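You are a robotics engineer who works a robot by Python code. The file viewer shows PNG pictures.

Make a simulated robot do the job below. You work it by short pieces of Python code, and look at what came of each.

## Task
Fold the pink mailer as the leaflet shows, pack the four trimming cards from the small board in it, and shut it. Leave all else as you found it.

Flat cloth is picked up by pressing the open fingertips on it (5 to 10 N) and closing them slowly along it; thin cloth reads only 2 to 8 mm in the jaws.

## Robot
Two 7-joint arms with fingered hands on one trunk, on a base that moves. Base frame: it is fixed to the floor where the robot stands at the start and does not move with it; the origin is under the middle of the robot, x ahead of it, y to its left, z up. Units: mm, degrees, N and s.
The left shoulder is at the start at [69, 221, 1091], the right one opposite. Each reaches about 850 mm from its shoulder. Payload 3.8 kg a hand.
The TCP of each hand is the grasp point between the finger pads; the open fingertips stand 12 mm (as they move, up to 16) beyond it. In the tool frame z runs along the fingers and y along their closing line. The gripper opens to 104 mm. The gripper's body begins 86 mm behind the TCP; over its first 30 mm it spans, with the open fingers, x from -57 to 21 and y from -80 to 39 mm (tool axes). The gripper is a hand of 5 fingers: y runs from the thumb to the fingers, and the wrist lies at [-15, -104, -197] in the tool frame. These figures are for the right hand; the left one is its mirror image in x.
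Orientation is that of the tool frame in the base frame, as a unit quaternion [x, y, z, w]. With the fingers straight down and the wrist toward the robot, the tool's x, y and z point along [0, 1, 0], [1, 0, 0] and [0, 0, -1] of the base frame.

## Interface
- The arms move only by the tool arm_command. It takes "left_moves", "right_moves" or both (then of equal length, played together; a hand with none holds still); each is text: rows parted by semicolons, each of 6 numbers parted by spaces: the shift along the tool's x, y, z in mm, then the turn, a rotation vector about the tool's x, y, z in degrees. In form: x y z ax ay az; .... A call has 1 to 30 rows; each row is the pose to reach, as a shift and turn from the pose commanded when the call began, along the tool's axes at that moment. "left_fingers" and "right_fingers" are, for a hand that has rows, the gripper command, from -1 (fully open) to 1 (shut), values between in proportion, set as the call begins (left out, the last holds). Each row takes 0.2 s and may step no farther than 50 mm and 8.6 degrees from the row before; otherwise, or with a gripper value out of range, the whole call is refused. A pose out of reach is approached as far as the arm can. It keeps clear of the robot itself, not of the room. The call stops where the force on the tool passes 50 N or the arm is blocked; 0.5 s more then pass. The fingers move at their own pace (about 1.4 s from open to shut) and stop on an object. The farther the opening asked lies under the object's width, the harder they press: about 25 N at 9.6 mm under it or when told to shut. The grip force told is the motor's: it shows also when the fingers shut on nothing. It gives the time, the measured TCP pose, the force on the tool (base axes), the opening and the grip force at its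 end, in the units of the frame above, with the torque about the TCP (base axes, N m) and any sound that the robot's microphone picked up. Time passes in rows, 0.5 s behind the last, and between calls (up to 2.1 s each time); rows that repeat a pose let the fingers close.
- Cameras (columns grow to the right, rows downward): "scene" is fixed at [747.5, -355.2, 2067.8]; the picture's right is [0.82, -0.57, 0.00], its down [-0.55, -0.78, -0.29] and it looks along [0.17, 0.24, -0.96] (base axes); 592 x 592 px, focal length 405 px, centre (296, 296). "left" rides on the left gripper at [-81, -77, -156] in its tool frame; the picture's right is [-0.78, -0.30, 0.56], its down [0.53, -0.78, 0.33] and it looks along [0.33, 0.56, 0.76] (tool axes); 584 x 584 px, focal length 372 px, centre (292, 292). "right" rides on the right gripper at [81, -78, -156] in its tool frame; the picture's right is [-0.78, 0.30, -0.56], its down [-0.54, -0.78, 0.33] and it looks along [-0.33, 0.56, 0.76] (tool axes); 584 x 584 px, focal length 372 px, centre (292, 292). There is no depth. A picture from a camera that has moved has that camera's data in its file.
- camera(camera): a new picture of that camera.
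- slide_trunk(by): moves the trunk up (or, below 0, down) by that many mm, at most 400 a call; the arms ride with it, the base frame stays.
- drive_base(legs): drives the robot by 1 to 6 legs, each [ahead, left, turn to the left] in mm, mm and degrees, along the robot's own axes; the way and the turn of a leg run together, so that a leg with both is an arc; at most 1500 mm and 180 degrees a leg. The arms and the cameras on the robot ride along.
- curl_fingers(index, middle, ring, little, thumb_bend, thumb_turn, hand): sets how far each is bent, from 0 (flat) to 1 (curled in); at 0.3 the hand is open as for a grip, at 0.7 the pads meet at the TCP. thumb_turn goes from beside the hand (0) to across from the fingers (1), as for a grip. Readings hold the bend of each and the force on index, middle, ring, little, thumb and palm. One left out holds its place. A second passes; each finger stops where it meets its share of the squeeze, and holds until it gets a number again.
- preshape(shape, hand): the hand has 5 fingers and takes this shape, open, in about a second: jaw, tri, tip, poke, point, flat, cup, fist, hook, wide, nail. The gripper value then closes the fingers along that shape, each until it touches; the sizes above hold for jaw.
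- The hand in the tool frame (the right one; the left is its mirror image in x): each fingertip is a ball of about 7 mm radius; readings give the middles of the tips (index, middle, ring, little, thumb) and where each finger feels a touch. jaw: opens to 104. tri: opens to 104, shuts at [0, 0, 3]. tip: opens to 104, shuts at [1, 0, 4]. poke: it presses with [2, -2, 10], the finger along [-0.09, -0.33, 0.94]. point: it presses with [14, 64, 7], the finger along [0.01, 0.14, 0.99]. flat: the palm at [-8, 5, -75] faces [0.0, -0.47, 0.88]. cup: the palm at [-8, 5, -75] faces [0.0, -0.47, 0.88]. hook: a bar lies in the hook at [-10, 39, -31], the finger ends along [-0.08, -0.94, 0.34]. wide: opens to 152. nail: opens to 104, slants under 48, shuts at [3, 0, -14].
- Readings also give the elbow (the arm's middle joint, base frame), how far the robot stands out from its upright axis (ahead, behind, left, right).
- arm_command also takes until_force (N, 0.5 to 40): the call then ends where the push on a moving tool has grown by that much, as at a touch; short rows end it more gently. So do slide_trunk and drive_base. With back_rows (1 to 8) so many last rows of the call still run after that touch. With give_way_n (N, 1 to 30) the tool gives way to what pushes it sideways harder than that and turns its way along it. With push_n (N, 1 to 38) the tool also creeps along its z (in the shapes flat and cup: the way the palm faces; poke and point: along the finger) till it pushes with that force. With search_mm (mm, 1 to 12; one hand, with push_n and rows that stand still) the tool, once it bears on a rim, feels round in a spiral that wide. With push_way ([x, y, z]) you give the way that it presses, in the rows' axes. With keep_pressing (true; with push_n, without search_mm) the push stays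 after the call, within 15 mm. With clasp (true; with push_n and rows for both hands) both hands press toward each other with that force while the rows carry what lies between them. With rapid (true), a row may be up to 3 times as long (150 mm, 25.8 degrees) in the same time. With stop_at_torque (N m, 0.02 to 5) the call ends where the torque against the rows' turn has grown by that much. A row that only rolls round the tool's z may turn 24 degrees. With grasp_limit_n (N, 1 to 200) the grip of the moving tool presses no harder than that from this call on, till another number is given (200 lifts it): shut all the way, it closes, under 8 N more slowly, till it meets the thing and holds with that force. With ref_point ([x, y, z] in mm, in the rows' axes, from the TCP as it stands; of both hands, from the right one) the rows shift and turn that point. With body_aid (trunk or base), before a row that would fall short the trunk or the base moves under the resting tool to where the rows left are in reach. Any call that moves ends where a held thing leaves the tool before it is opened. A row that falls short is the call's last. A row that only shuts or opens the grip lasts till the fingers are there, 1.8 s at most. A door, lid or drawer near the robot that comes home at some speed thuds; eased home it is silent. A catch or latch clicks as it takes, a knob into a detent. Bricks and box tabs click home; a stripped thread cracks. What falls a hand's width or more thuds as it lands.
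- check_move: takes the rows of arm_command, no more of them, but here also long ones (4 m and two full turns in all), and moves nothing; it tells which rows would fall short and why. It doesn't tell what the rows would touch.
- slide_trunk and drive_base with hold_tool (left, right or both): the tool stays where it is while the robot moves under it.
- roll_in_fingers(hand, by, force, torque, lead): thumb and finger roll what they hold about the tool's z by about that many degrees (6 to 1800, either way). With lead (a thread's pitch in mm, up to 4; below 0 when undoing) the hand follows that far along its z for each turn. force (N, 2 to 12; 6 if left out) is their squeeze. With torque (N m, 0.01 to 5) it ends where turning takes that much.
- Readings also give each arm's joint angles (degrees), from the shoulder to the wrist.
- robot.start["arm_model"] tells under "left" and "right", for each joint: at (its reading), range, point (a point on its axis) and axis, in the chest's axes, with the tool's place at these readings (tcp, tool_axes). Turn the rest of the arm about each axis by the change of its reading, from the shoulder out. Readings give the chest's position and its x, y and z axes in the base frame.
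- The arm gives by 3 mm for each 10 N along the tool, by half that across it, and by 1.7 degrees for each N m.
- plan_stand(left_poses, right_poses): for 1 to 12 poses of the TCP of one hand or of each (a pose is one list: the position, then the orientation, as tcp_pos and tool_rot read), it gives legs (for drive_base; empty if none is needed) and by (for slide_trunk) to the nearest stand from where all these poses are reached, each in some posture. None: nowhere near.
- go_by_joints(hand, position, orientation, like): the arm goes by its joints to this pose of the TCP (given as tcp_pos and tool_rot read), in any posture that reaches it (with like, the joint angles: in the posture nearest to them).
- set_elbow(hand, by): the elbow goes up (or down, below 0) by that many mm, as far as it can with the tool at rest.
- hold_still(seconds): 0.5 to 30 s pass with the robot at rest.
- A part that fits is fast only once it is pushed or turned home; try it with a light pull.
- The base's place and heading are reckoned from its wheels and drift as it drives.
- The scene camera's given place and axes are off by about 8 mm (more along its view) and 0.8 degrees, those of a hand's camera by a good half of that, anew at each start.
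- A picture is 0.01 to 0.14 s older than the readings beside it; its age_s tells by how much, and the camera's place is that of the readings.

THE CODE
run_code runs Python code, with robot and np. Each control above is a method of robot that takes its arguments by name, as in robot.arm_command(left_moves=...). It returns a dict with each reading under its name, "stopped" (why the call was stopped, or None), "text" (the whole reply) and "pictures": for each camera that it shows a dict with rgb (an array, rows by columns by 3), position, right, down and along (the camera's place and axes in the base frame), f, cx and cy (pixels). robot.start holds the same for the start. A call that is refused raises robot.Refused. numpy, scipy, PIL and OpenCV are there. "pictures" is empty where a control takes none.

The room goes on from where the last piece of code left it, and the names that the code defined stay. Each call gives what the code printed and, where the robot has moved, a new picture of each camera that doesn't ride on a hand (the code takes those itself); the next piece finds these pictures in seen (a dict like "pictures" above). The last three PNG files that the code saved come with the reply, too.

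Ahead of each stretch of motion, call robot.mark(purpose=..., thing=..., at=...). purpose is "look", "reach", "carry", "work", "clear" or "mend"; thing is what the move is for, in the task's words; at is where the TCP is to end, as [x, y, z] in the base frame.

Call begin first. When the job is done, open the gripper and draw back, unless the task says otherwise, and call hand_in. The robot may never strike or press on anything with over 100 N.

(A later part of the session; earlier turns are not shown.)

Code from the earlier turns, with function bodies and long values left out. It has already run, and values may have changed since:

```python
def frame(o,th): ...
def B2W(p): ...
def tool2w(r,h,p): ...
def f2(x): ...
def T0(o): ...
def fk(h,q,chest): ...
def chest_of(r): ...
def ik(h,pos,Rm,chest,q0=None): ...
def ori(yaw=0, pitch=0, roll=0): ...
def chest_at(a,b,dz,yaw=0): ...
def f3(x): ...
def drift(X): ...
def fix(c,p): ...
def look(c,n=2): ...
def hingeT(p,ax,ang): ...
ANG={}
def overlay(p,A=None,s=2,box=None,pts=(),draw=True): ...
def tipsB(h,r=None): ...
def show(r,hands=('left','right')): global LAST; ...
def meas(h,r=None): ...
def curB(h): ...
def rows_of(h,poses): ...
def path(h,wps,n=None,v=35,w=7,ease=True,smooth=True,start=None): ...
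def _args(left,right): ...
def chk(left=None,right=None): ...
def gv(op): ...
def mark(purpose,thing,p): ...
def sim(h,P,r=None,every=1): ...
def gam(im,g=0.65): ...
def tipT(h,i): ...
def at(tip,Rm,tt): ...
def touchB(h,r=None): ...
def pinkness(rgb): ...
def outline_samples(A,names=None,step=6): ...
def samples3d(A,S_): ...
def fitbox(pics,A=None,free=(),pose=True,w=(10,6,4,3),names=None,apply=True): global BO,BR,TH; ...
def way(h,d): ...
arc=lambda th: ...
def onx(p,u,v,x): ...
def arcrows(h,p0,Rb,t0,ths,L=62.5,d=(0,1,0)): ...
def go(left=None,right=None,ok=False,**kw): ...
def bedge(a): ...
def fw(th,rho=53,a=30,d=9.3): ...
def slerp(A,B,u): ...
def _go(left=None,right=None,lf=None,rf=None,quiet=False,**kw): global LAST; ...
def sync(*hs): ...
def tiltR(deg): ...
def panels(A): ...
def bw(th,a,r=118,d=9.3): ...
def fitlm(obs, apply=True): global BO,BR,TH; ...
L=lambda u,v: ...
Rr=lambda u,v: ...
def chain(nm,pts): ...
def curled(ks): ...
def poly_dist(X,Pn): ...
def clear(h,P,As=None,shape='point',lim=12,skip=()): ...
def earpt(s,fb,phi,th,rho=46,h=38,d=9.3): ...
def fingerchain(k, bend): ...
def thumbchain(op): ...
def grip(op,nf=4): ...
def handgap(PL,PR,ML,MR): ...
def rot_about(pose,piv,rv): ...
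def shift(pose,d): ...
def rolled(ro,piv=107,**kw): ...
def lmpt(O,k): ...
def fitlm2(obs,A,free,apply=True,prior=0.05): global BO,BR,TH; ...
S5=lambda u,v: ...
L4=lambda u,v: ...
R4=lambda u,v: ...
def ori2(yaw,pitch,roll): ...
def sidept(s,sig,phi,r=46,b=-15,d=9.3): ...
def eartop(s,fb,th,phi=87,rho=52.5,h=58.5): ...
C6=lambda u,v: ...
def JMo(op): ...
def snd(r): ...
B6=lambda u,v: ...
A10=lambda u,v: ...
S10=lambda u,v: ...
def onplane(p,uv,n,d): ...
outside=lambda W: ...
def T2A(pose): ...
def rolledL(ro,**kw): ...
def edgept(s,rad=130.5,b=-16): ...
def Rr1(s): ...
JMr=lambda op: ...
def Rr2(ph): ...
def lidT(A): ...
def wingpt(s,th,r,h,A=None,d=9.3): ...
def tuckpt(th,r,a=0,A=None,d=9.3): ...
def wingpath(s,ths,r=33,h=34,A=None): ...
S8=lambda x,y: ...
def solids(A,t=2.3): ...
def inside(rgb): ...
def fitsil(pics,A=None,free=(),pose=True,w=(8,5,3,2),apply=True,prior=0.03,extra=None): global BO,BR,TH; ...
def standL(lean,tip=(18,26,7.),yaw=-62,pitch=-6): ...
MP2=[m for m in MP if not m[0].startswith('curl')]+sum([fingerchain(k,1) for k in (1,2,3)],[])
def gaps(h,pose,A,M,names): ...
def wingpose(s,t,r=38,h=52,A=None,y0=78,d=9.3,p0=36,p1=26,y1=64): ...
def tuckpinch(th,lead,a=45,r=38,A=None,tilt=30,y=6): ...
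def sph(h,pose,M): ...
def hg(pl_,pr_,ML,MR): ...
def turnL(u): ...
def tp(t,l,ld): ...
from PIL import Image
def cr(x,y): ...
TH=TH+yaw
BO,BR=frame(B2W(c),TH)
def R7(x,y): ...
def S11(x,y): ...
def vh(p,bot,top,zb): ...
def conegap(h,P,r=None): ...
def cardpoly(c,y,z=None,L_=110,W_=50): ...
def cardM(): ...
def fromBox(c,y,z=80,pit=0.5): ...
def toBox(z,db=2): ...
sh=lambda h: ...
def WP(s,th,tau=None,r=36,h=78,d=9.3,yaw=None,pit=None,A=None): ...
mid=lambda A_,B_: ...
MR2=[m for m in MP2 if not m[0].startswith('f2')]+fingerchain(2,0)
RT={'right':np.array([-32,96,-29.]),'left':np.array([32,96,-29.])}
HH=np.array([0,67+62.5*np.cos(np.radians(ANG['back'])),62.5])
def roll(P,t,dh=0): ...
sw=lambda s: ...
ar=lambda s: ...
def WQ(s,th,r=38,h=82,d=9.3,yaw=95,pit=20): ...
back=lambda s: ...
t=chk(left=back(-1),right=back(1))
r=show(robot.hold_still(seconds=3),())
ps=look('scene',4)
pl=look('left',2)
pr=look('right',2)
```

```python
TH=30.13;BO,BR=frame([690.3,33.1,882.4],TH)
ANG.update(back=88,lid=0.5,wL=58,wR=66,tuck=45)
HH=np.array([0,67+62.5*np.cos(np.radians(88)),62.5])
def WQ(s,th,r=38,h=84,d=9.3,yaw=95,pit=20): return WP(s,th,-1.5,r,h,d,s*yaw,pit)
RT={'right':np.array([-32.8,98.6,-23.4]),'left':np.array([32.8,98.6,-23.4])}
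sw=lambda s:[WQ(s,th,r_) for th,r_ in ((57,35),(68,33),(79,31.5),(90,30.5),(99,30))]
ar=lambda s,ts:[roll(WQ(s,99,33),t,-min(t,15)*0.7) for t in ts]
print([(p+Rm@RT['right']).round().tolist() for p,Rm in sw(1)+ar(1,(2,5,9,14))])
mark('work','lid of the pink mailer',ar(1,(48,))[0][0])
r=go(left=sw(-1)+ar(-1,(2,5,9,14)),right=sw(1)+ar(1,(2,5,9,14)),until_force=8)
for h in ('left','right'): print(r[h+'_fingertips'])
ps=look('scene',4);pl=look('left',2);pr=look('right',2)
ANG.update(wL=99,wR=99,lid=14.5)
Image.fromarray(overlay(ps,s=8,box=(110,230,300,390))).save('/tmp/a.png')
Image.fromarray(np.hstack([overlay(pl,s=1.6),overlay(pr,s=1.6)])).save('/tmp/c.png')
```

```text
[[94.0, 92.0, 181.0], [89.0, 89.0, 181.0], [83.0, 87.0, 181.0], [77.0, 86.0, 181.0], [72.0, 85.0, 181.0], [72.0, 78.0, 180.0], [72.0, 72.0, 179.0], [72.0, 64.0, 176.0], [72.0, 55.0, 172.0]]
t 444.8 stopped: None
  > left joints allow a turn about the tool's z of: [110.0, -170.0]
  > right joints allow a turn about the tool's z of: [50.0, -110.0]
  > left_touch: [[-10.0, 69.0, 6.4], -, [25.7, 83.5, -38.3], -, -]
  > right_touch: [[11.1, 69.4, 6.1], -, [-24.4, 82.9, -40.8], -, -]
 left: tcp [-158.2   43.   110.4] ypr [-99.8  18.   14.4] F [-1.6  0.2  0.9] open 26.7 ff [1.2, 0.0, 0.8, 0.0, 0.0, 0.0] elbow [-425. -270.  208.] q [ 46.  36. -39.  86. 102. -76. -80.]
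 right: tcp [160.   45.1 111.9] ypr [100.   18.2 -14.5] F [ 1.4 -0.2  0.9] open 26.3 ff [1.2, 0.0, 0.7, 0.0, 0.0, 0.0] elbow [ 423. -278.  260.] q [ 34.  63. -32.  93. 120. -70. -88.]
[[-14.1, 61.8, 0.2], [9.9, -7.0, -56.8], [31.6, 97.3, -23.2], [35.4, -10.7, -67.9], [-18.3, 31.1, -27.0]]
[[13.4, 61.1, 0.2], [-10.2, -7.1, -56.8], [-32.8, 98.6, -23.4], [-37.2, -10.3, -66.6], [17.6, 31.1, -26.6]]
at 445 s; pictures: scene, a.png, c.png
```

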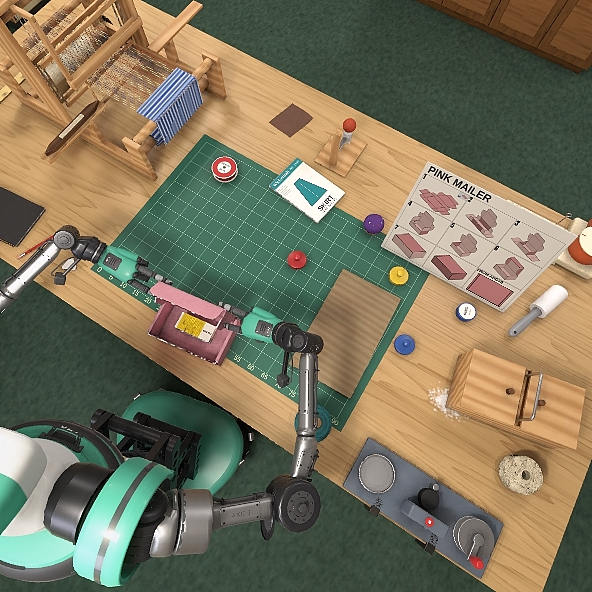

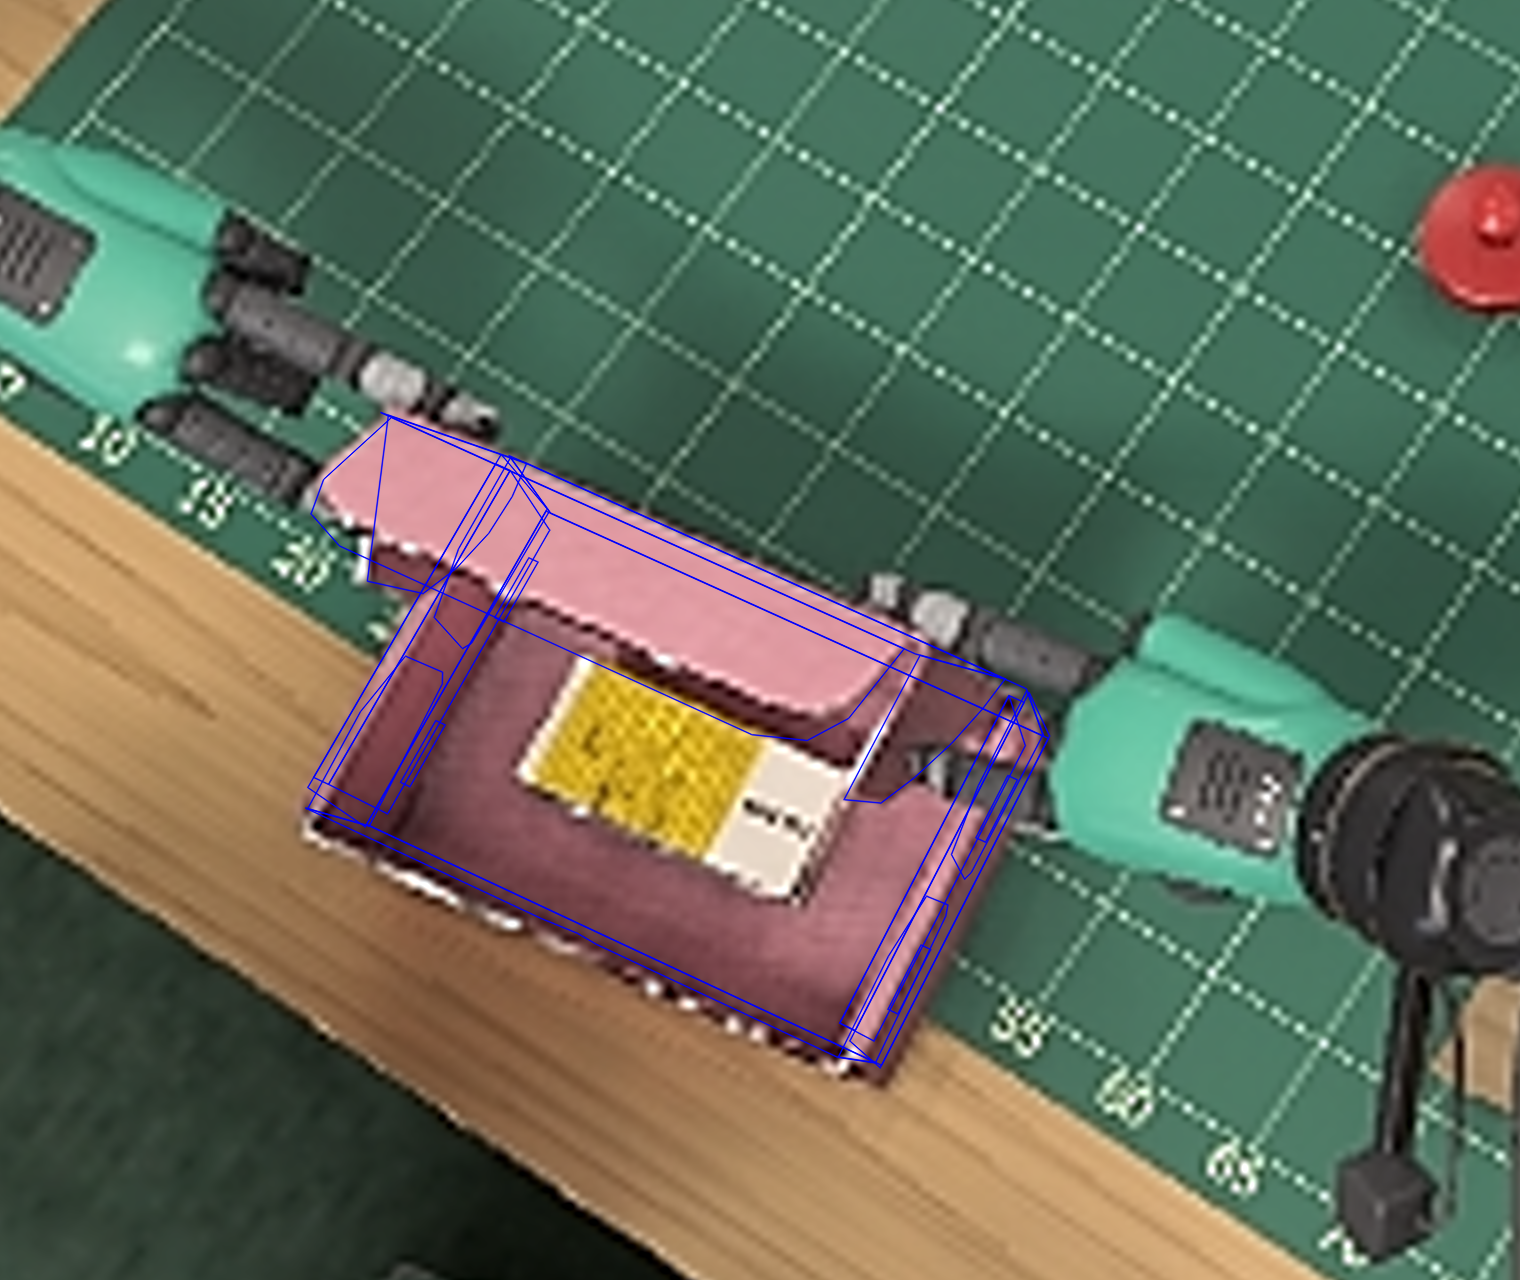

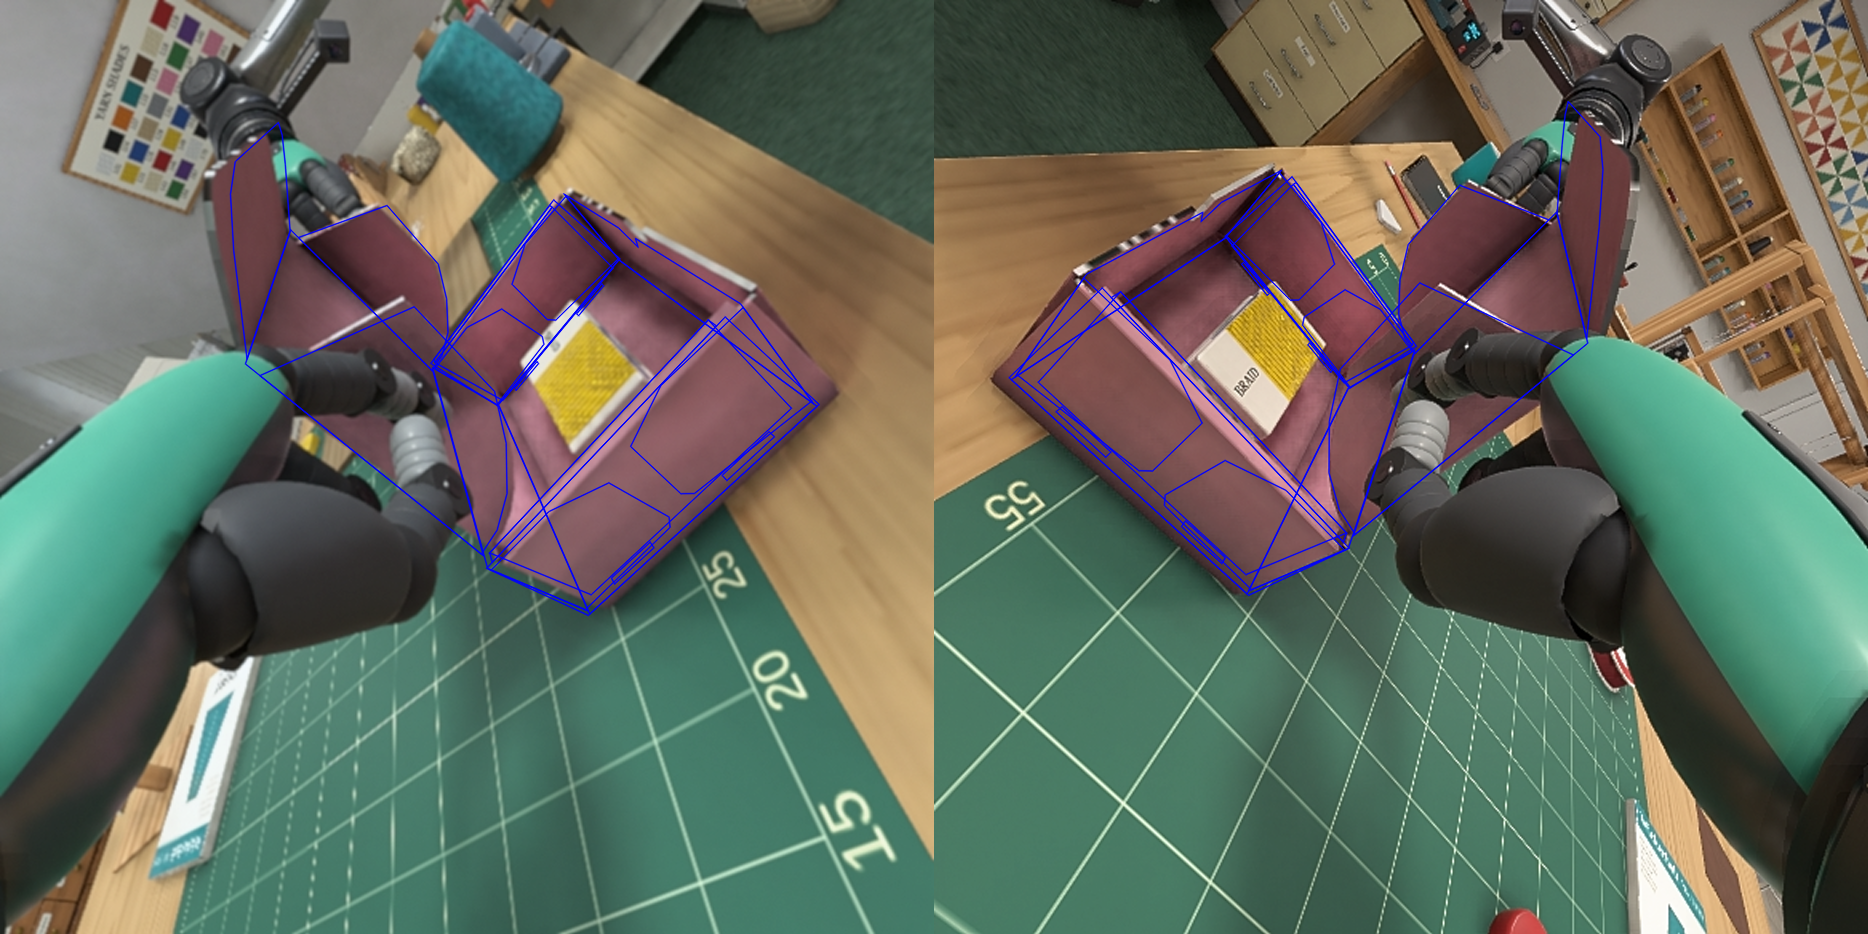

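```python
BO=B2W(np.array([0,-5.,0]));ANG.update(lid=10,back=89,wL=100,wR=100)
print(fitsil([ps,pl,pr],ANG,free=('tuck','lid','wL','wR'),pose=True))
print(ANG,BO,TH,bedge(-107),bedge(107))
Image.fromarray(overlay(ps,s=8,box=(110,230,300,390))).save('/tmp/a.png')
Image.fromarray(np.hstack([overlay(pl,s=1.6),overlay(pr,s=1.6)])).save('/tmp/c.png')
def inlid(X):
    q=np.linalg.inv(lidT(ANG))@np.r_[X,1];return np.array([q[0],q[1]-129.5,q[2]]).round(1)
for h in ('left','right'):
    p,Rm=curB(h);T=np.array(r[h+'_fingertips']);print(h,'idx',inlid(p+Rm@T[0]),'ring',inlid(p+Rm@T[2]),'ring touch',inlid(p+Rm@np.array(r[h+'_touch'][2])) if isinstance(r[h+'_touch'],list) else r[h+'_touch'])
```

```text
sil [-1.6  2.   1.5] {'tuck': 46.1, 'lid': 10.6, 'wL': 112.8, 'wR': 102.6} n [204, 219, 84] med 0.73
[ -1.6    2.01   1.52  46.12  10.58 112.84 102.55]
{'front': 83, 'efL': 90, 'efR': 90, 'tilt': 0, 'piv': 0, 'roll': 0, 'back': 89, 'lid': 10.578382547698302, 'wL': 112.84285162656174, 'ebL': 90, 'ebR': 90, 'wR': 102.55005454745977, 'lift': 0, 'sR': 90, 'sL': 90, 'iL': 180, 'iR': 180, 'tuck': 46.116363800441945} [686.91  32.98 882.4 ] 31.654628426108612 -131.79562944172392 -166.27512289067909
left idx [-99.8  70.7  30.3] ring [-69.6 108.2  -9.4] ring touch [-88.4 117.2  -4.9]
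right idx [104.9  71.4  34.9] ring [ 74.7 109.5  -6.7] ring touch [ 95.8 120.1   1.3]
at 445 s; pictures: a.png, c.png
```

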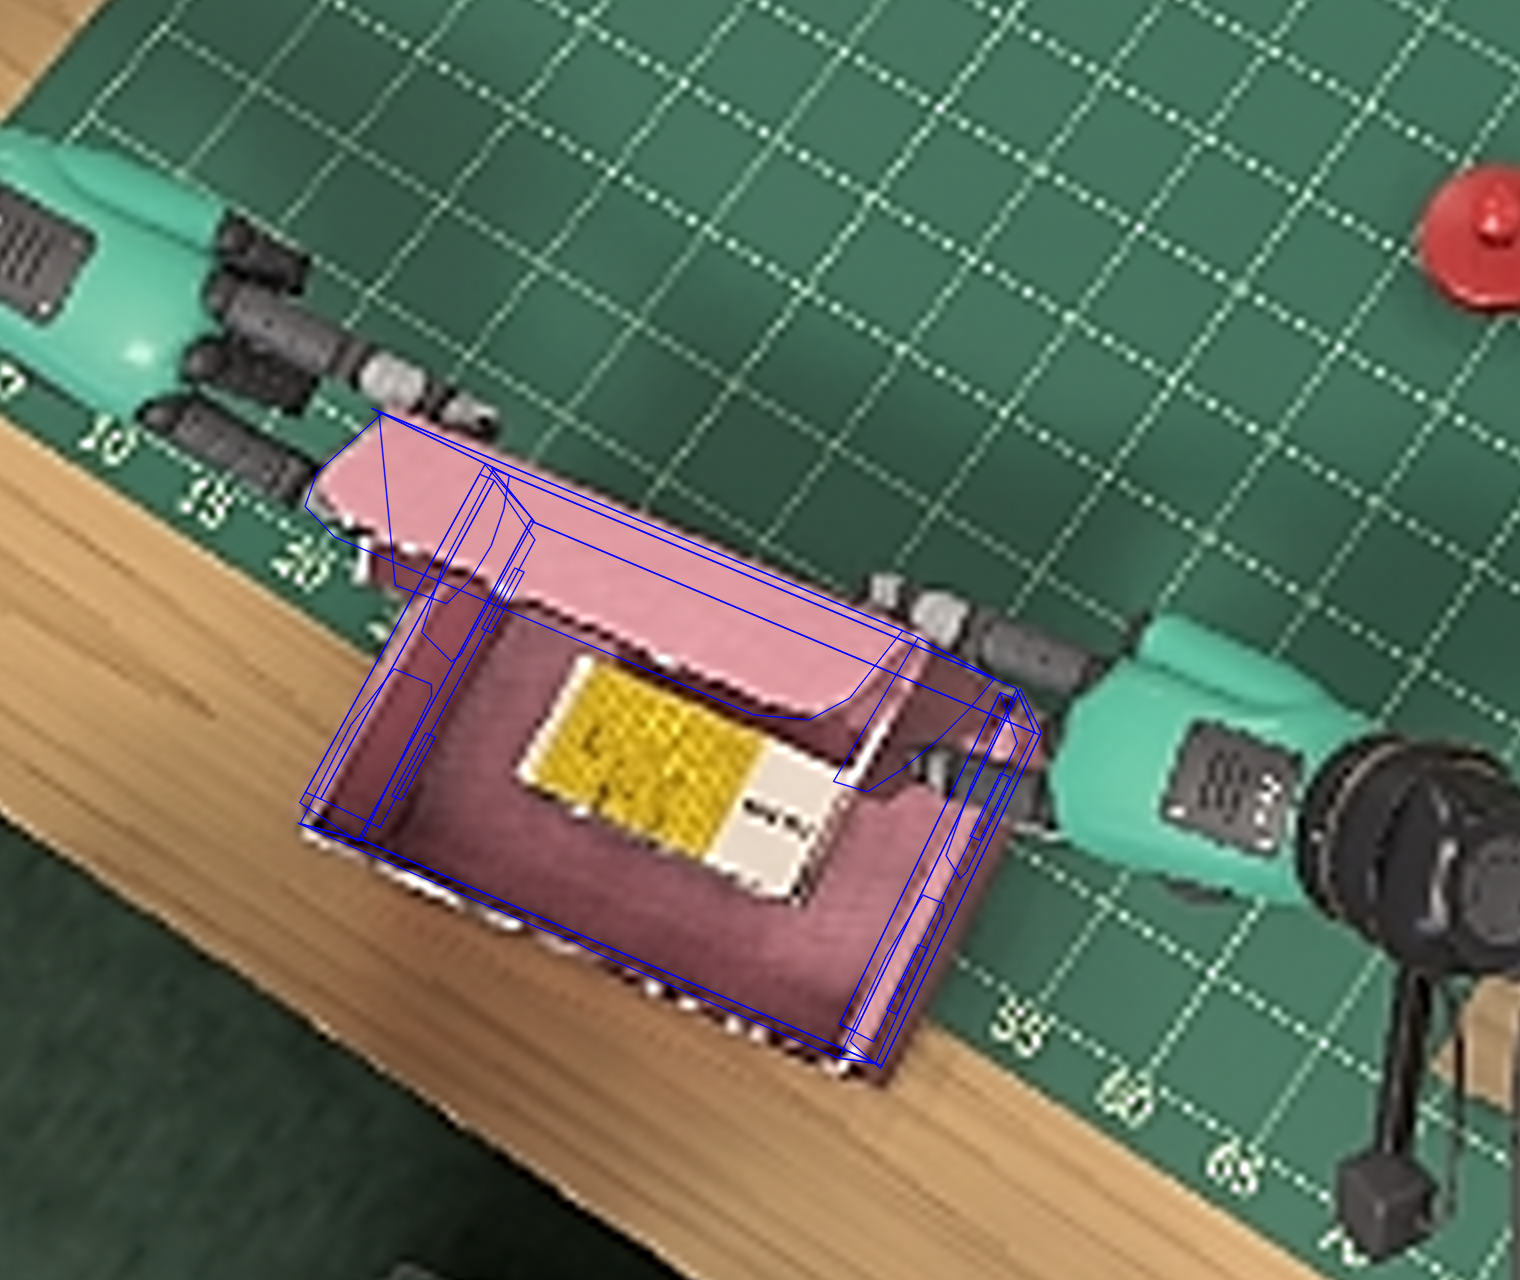

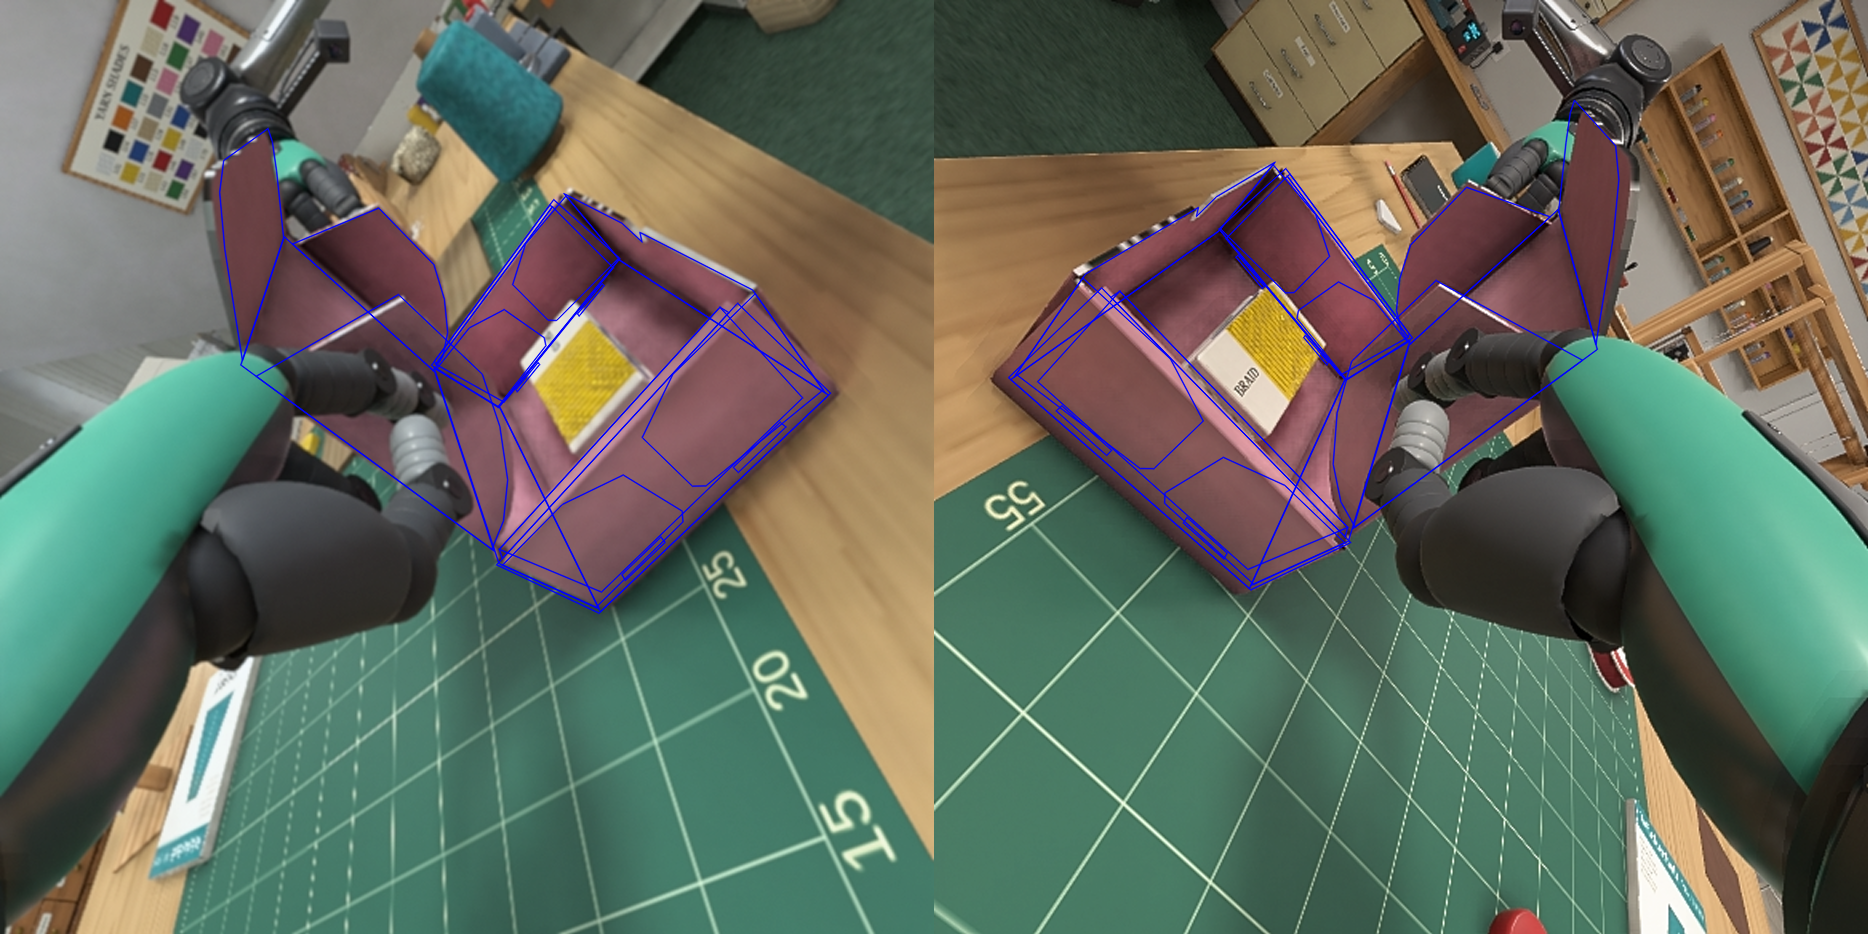

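```python
TH=30.13;BO,BR=frame([690.3,33.1,882.4],TH);BO=B2W(np.array([0,-5.,0]))
ANG.update(back=89,lid=10,wL=100,wR=100,tuck=45)
HH=np.array([0,68,62.5])
def roll2(P,t,slip,tau0):
    d=np.array([0,np.sin(np.radians(tau0)),-np.cos(np.radians(tau0))])*slip
    return rot_about(shift(P,d),HH,(t,0,0))
l0,r0=curB('left'),curB('right')
st=[(3,2),(7,4),(11,5.5),(16,7)]
r=go(left=[roll2(l0,t,s_,9) for t,s_ in st],right=[roll2(r0,t,s_,9) for t,s_ in st],until_force=8)
ps=look('scene',4);pl=look('left',2);pr=look('right',2)
ANG.update(lid=26)
Image.fromarray(overlay(ps,s=8,box=(110,230,300,390))).save('/tmp/a.png')
Image.fromarray(np.hstack([overlay(pl,s=1.6),overlay(pr,s=1.6)])).save('/tmp/c.png')
```

```text
t 446.2 stopped: None
  > left joints allow a turn about the tool's z of: [140.0, -120.0]
  > right joints allow a turn about the tool's z of: [90.0, -130.0]
  > left_touch: [[-10.3, 68.5, 6.7], -, [22.9, 83.6, -35.7], -, -]
  > right_touch: [[11.3, 68.0, 6.5], -, [-23.9, 79.7, -41.9], -, -]
 left: tcp [-158.    40.5   98. ] ypr [-105.    14.8   30.8] F [-1.2  0.9  0.3] open 26.6 ff [1.9, 0.0, 1.0, 0.0, 0.1, 0.0] elbow [-446. -308.  195.] q [ 35.  41. -35.  98.  98. -64. -92.]
 right: tcp [159.5  39.6  98.6] ypr [104.3  14.5 -30.6] F [ 1.1 -0.4  1.2] open 26.0 ff [2.1, 0.0, 1.6, 0.0, 0.0, 0.0] elbow [ 449. -309.  281.] q [  18.   71.  -26.  105.  124.  -53. -104.]
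at 446 s; pictures: scene, a.png, c.png
```

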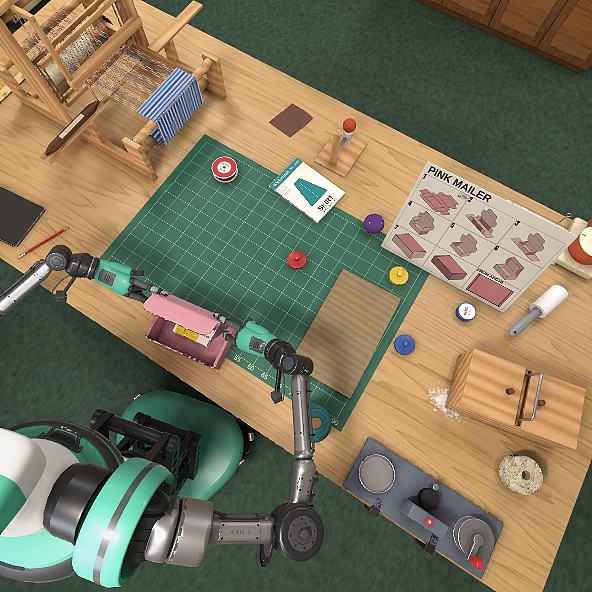

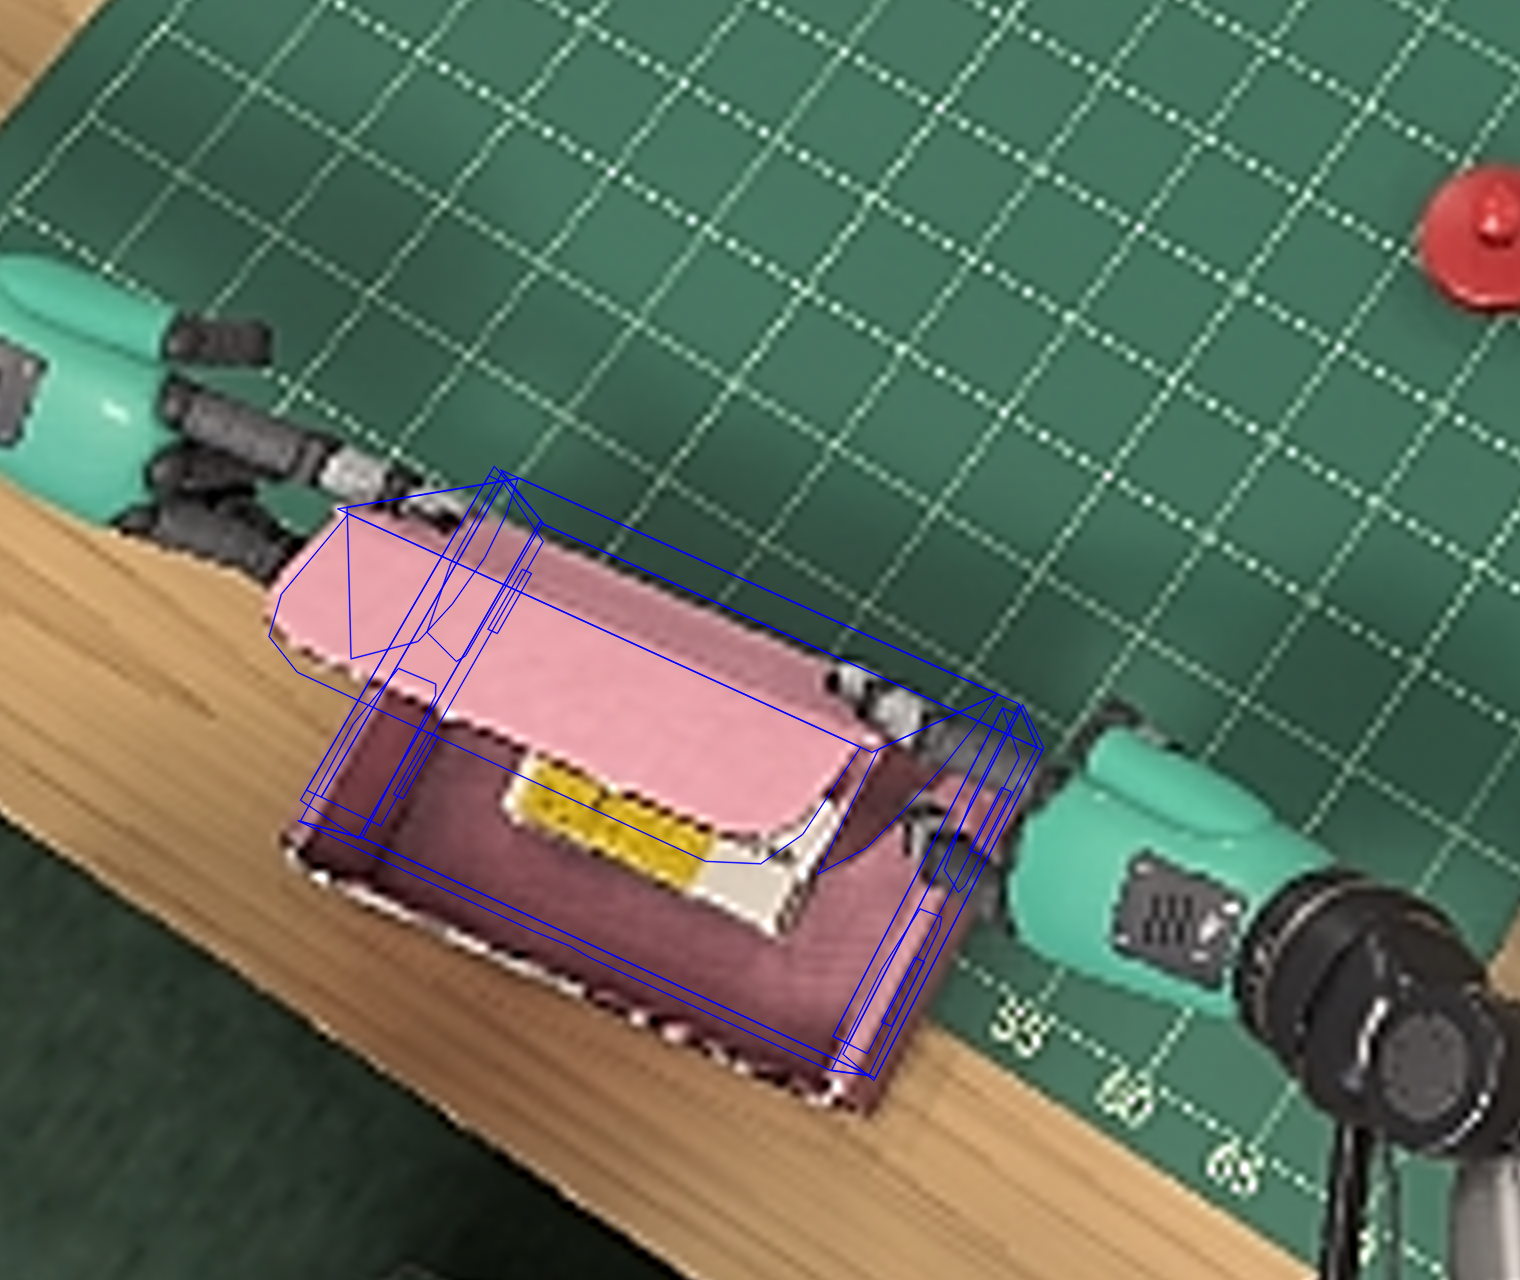

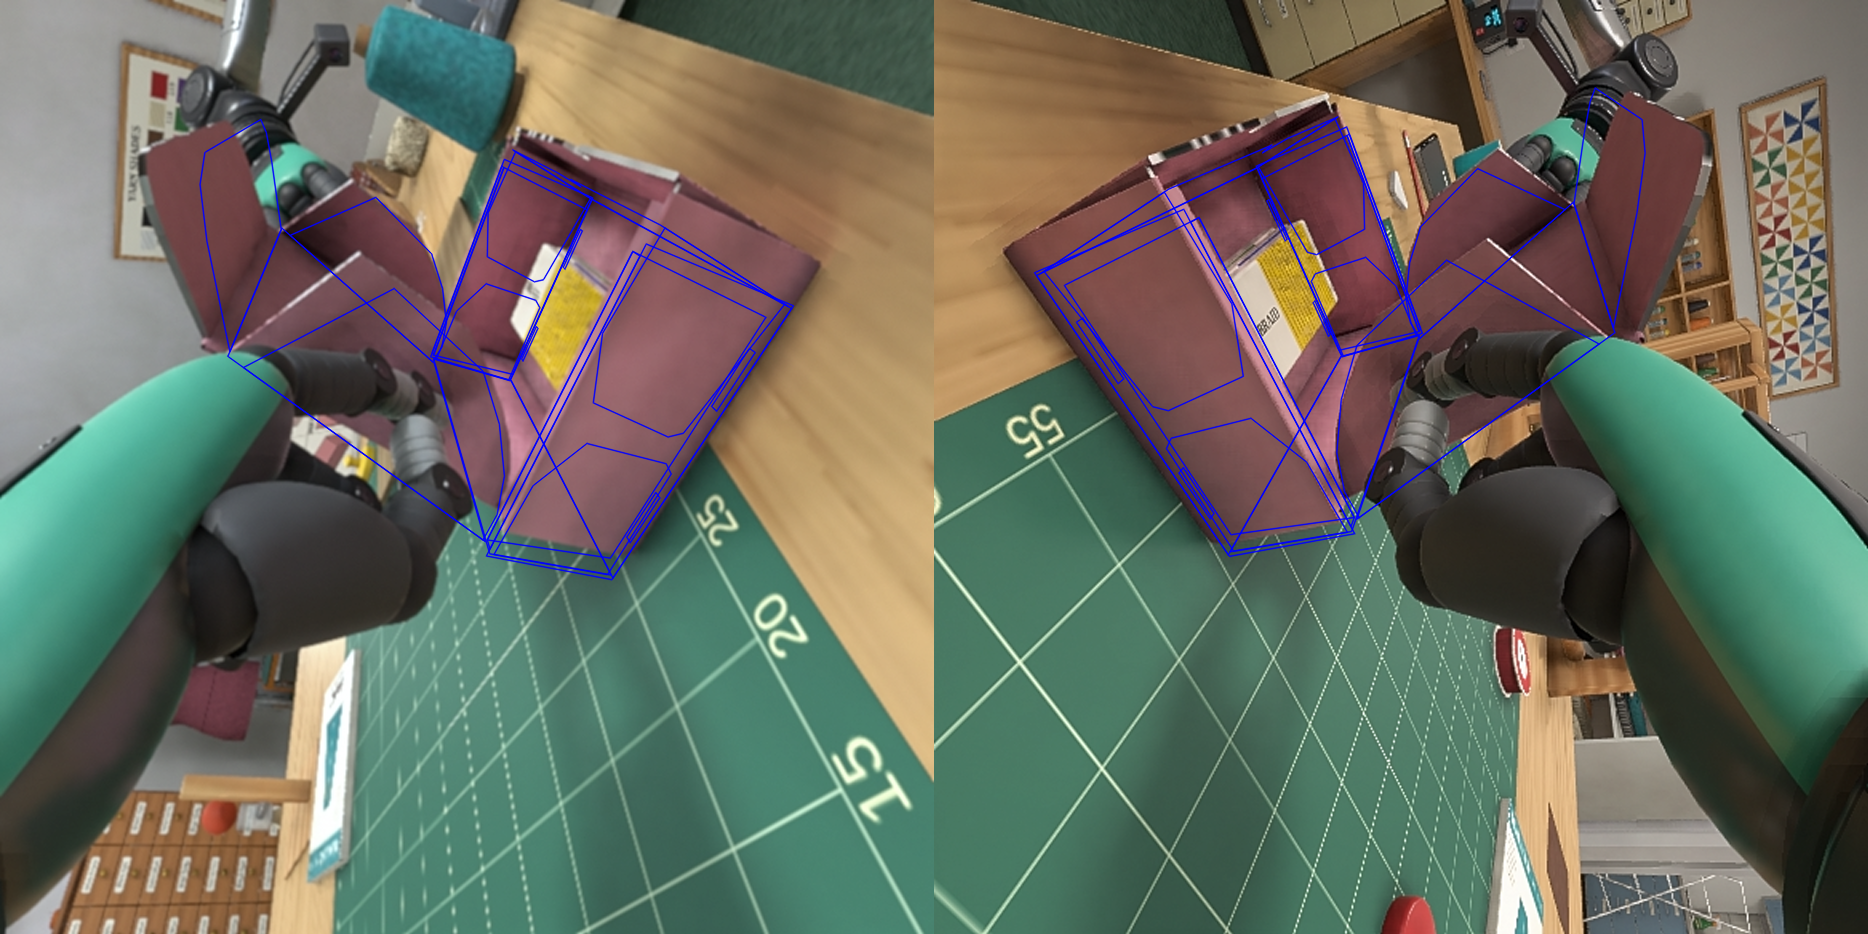

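```python
BO=B2W(np.array([0,-14.,0]));ANG.update(lid=18,back=89,wL=108,wR=108)
print(fitsil([ps,pl,pr],ANG,free=('tuck','lid','wL','wR'),pose=True,apply=False))
TH+=0.5;BO,BR=frame(BO,TH)
print(bedge(-107),bedge(107))
for h in ('left','right'):
    p,Rm=curB(h);T=np.array(r[h+'_fingertips']);print(h,'idx',inlid(p+Rm@T[0]),'ring',inlid(p+Rm@T[2]),'ring touch',inlid(p+Rm@np.array(r[h+'_touch'][2])))
Image.fromarray(np.hstack([overlay(pl,s=1.6),overlay(pr,s=1.6)])).save('/tmp/c.png')
Image.fromarray(np.hstack([gam(overlay(pl,s=5,box=(230,150,420,370),draw=False),0.7),gam(overlay(pr,s=5,box=(160,140,350,360),draw=False),0.7)])).save('/tmp/a.png')
```

```text
sil [2.4 3.2 1.6] {'tuck': 39.3, 'lid': 19.6, 'wL': 103.3, 'wR': 95.6} n [177, 162, 114] med 1.05
[  2.44   3.21   1.59  39.26  19.65 103.35  95.58]
-117.53793323223185 -148.1019527953651
left idx [-101.8   54.1   26. ] ring [-72.7  95.9  -7. ] ring touch [-90.3 102.4   0.1]
right idx [103.5  54.1  28.7] ring [74.6 94.2 -6.9] ring touch [ 96.6 107.6   1.2]
at 446 s; pictures: c.png, a.png
```

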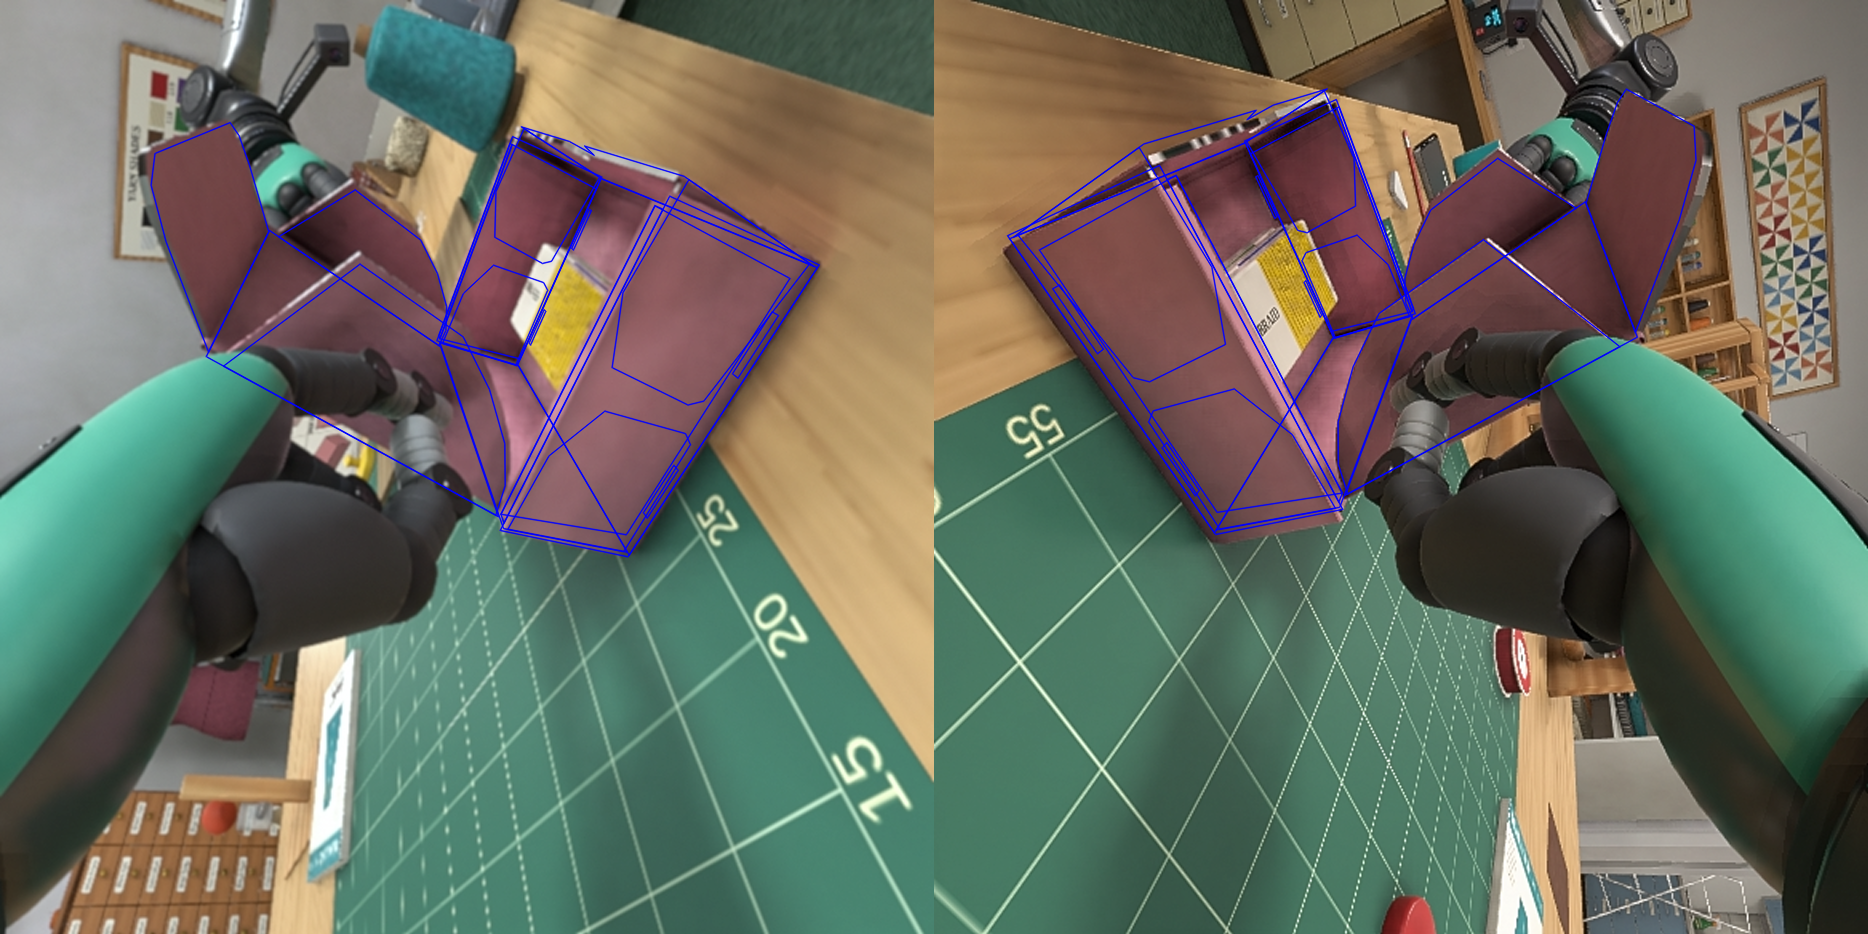

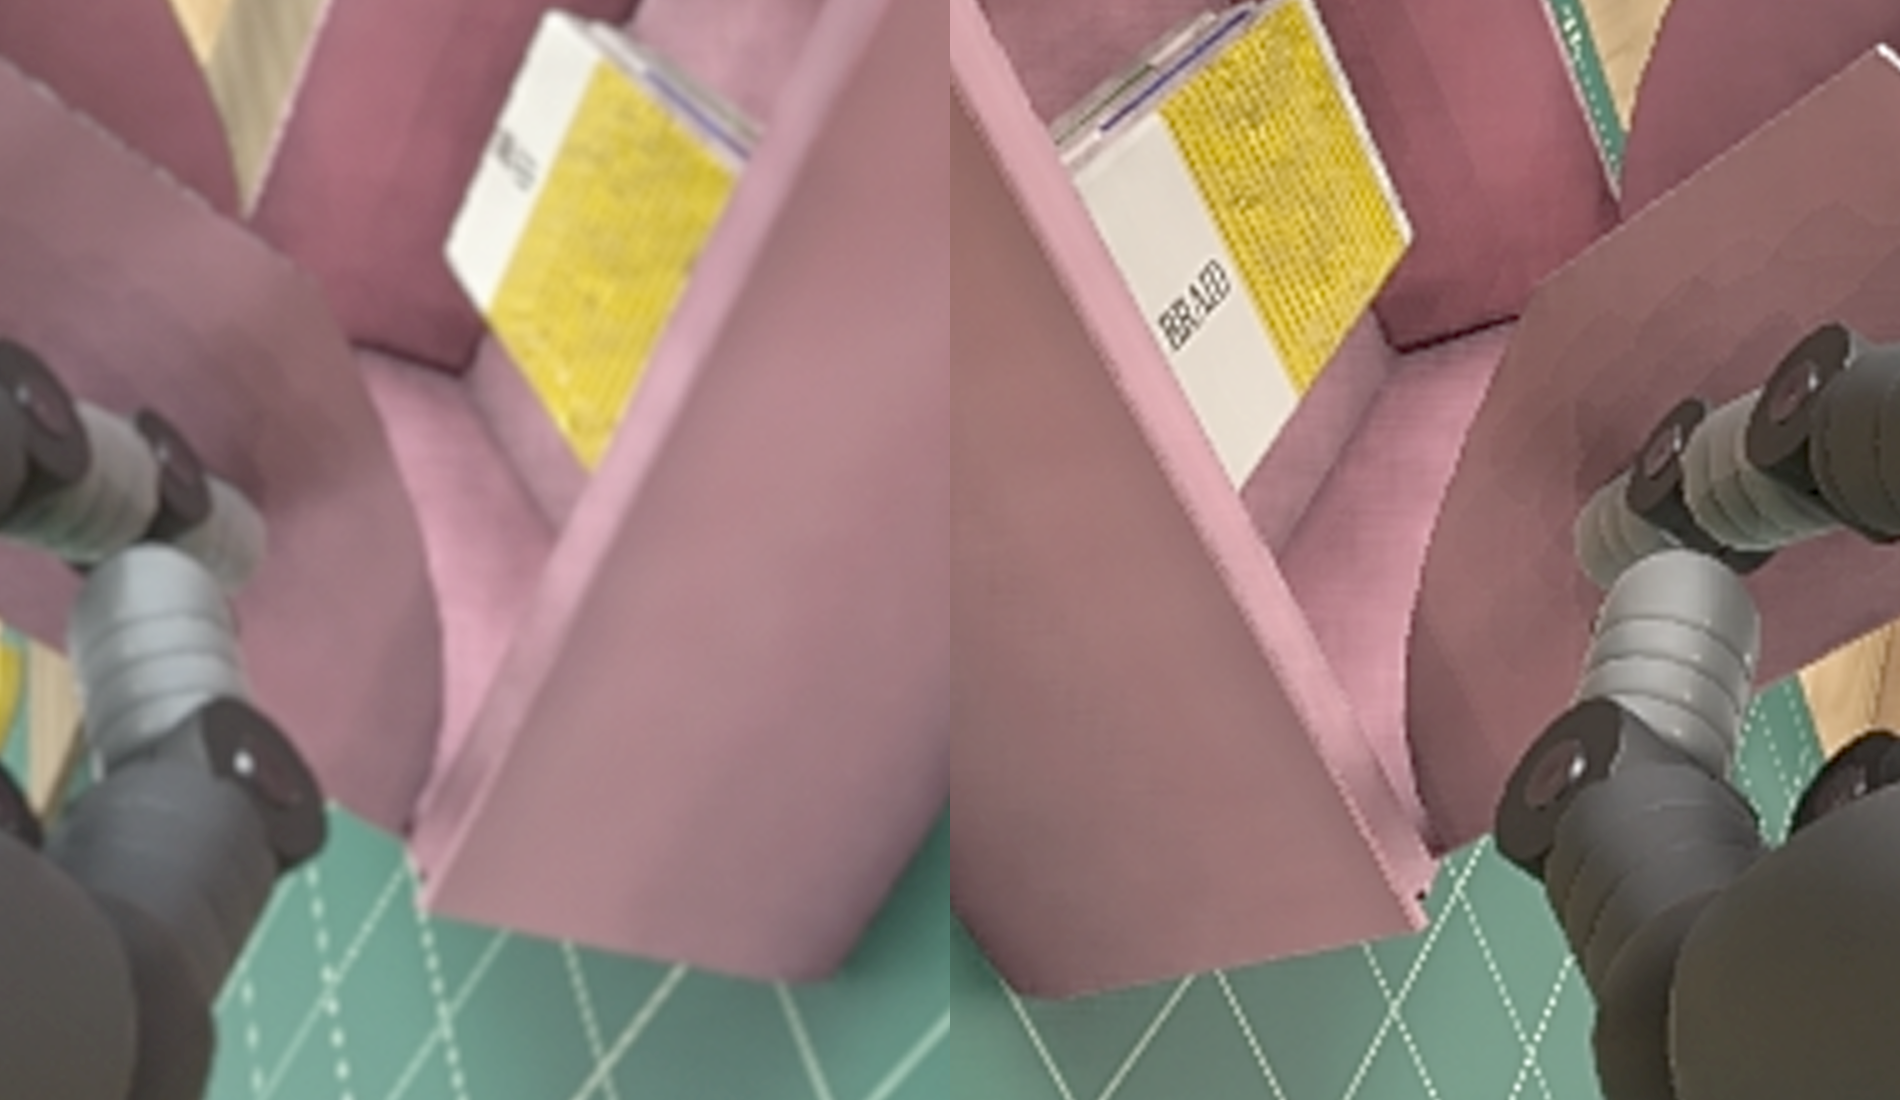

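```python
r=show(robot.hold_still(seconds=0.6))
print([k for k in r if 'mean' in k])
for h in ('left','right'):
    k=[k for k in r if 'mean' in k and h in k]
    print(h,[(np.array(r[x])@BR).round(2) for x in k],r[h+'_finger forces'])
```

```text
t 446.8 stopped: None
  > left_mean force: [-0.56, 1.84, 0.45]
  > left_touch: [[-9.8, 68.0, 5.9], -, [27.7, 83.0, -42.0], -, -]
  > right_mean force: [0.88, -1.16, 0.65]
  > right_touch: [[10.7, 68.3, 5.3], -, [-28.0, 78.7, -47.2], -, -]
 left: tcp [-157.3   54.9   98.7] ypr [-105.6   14.7   30.8] F [-2.7  0.3  1.1] open 26.6 ff [1.9, 0.1, 0.8, 0.0, 0.0, 0.0] elbow [-449. -290.  195.] q [ 35.  41. -35.  98.  98. -64. -91.]
 right: tcp [160.4  53.   98.9] ypr [104.1  14.6 -30.9] F [ 1.5 -1.   0.6] open 26.0 ff [1.9, 0.0, 0.7, 0.0, 0.0, 0.0] elbow [ 447. -299.  281.] q [  18.   71.  -26.  104.  124.  -52. -105.]
['left_mean force', 'right_mean force']
left [array([-1.87,  0.46,  0.45])] [1.9, 0.1, 0.8, 0.0, 0.0, 0.0]
right [array([1.45, 0.17, 0.65])] [1.9, 0.0, 0.7, 0.0, 0.0, 0.0]
at 447 s; pictures: scene
```

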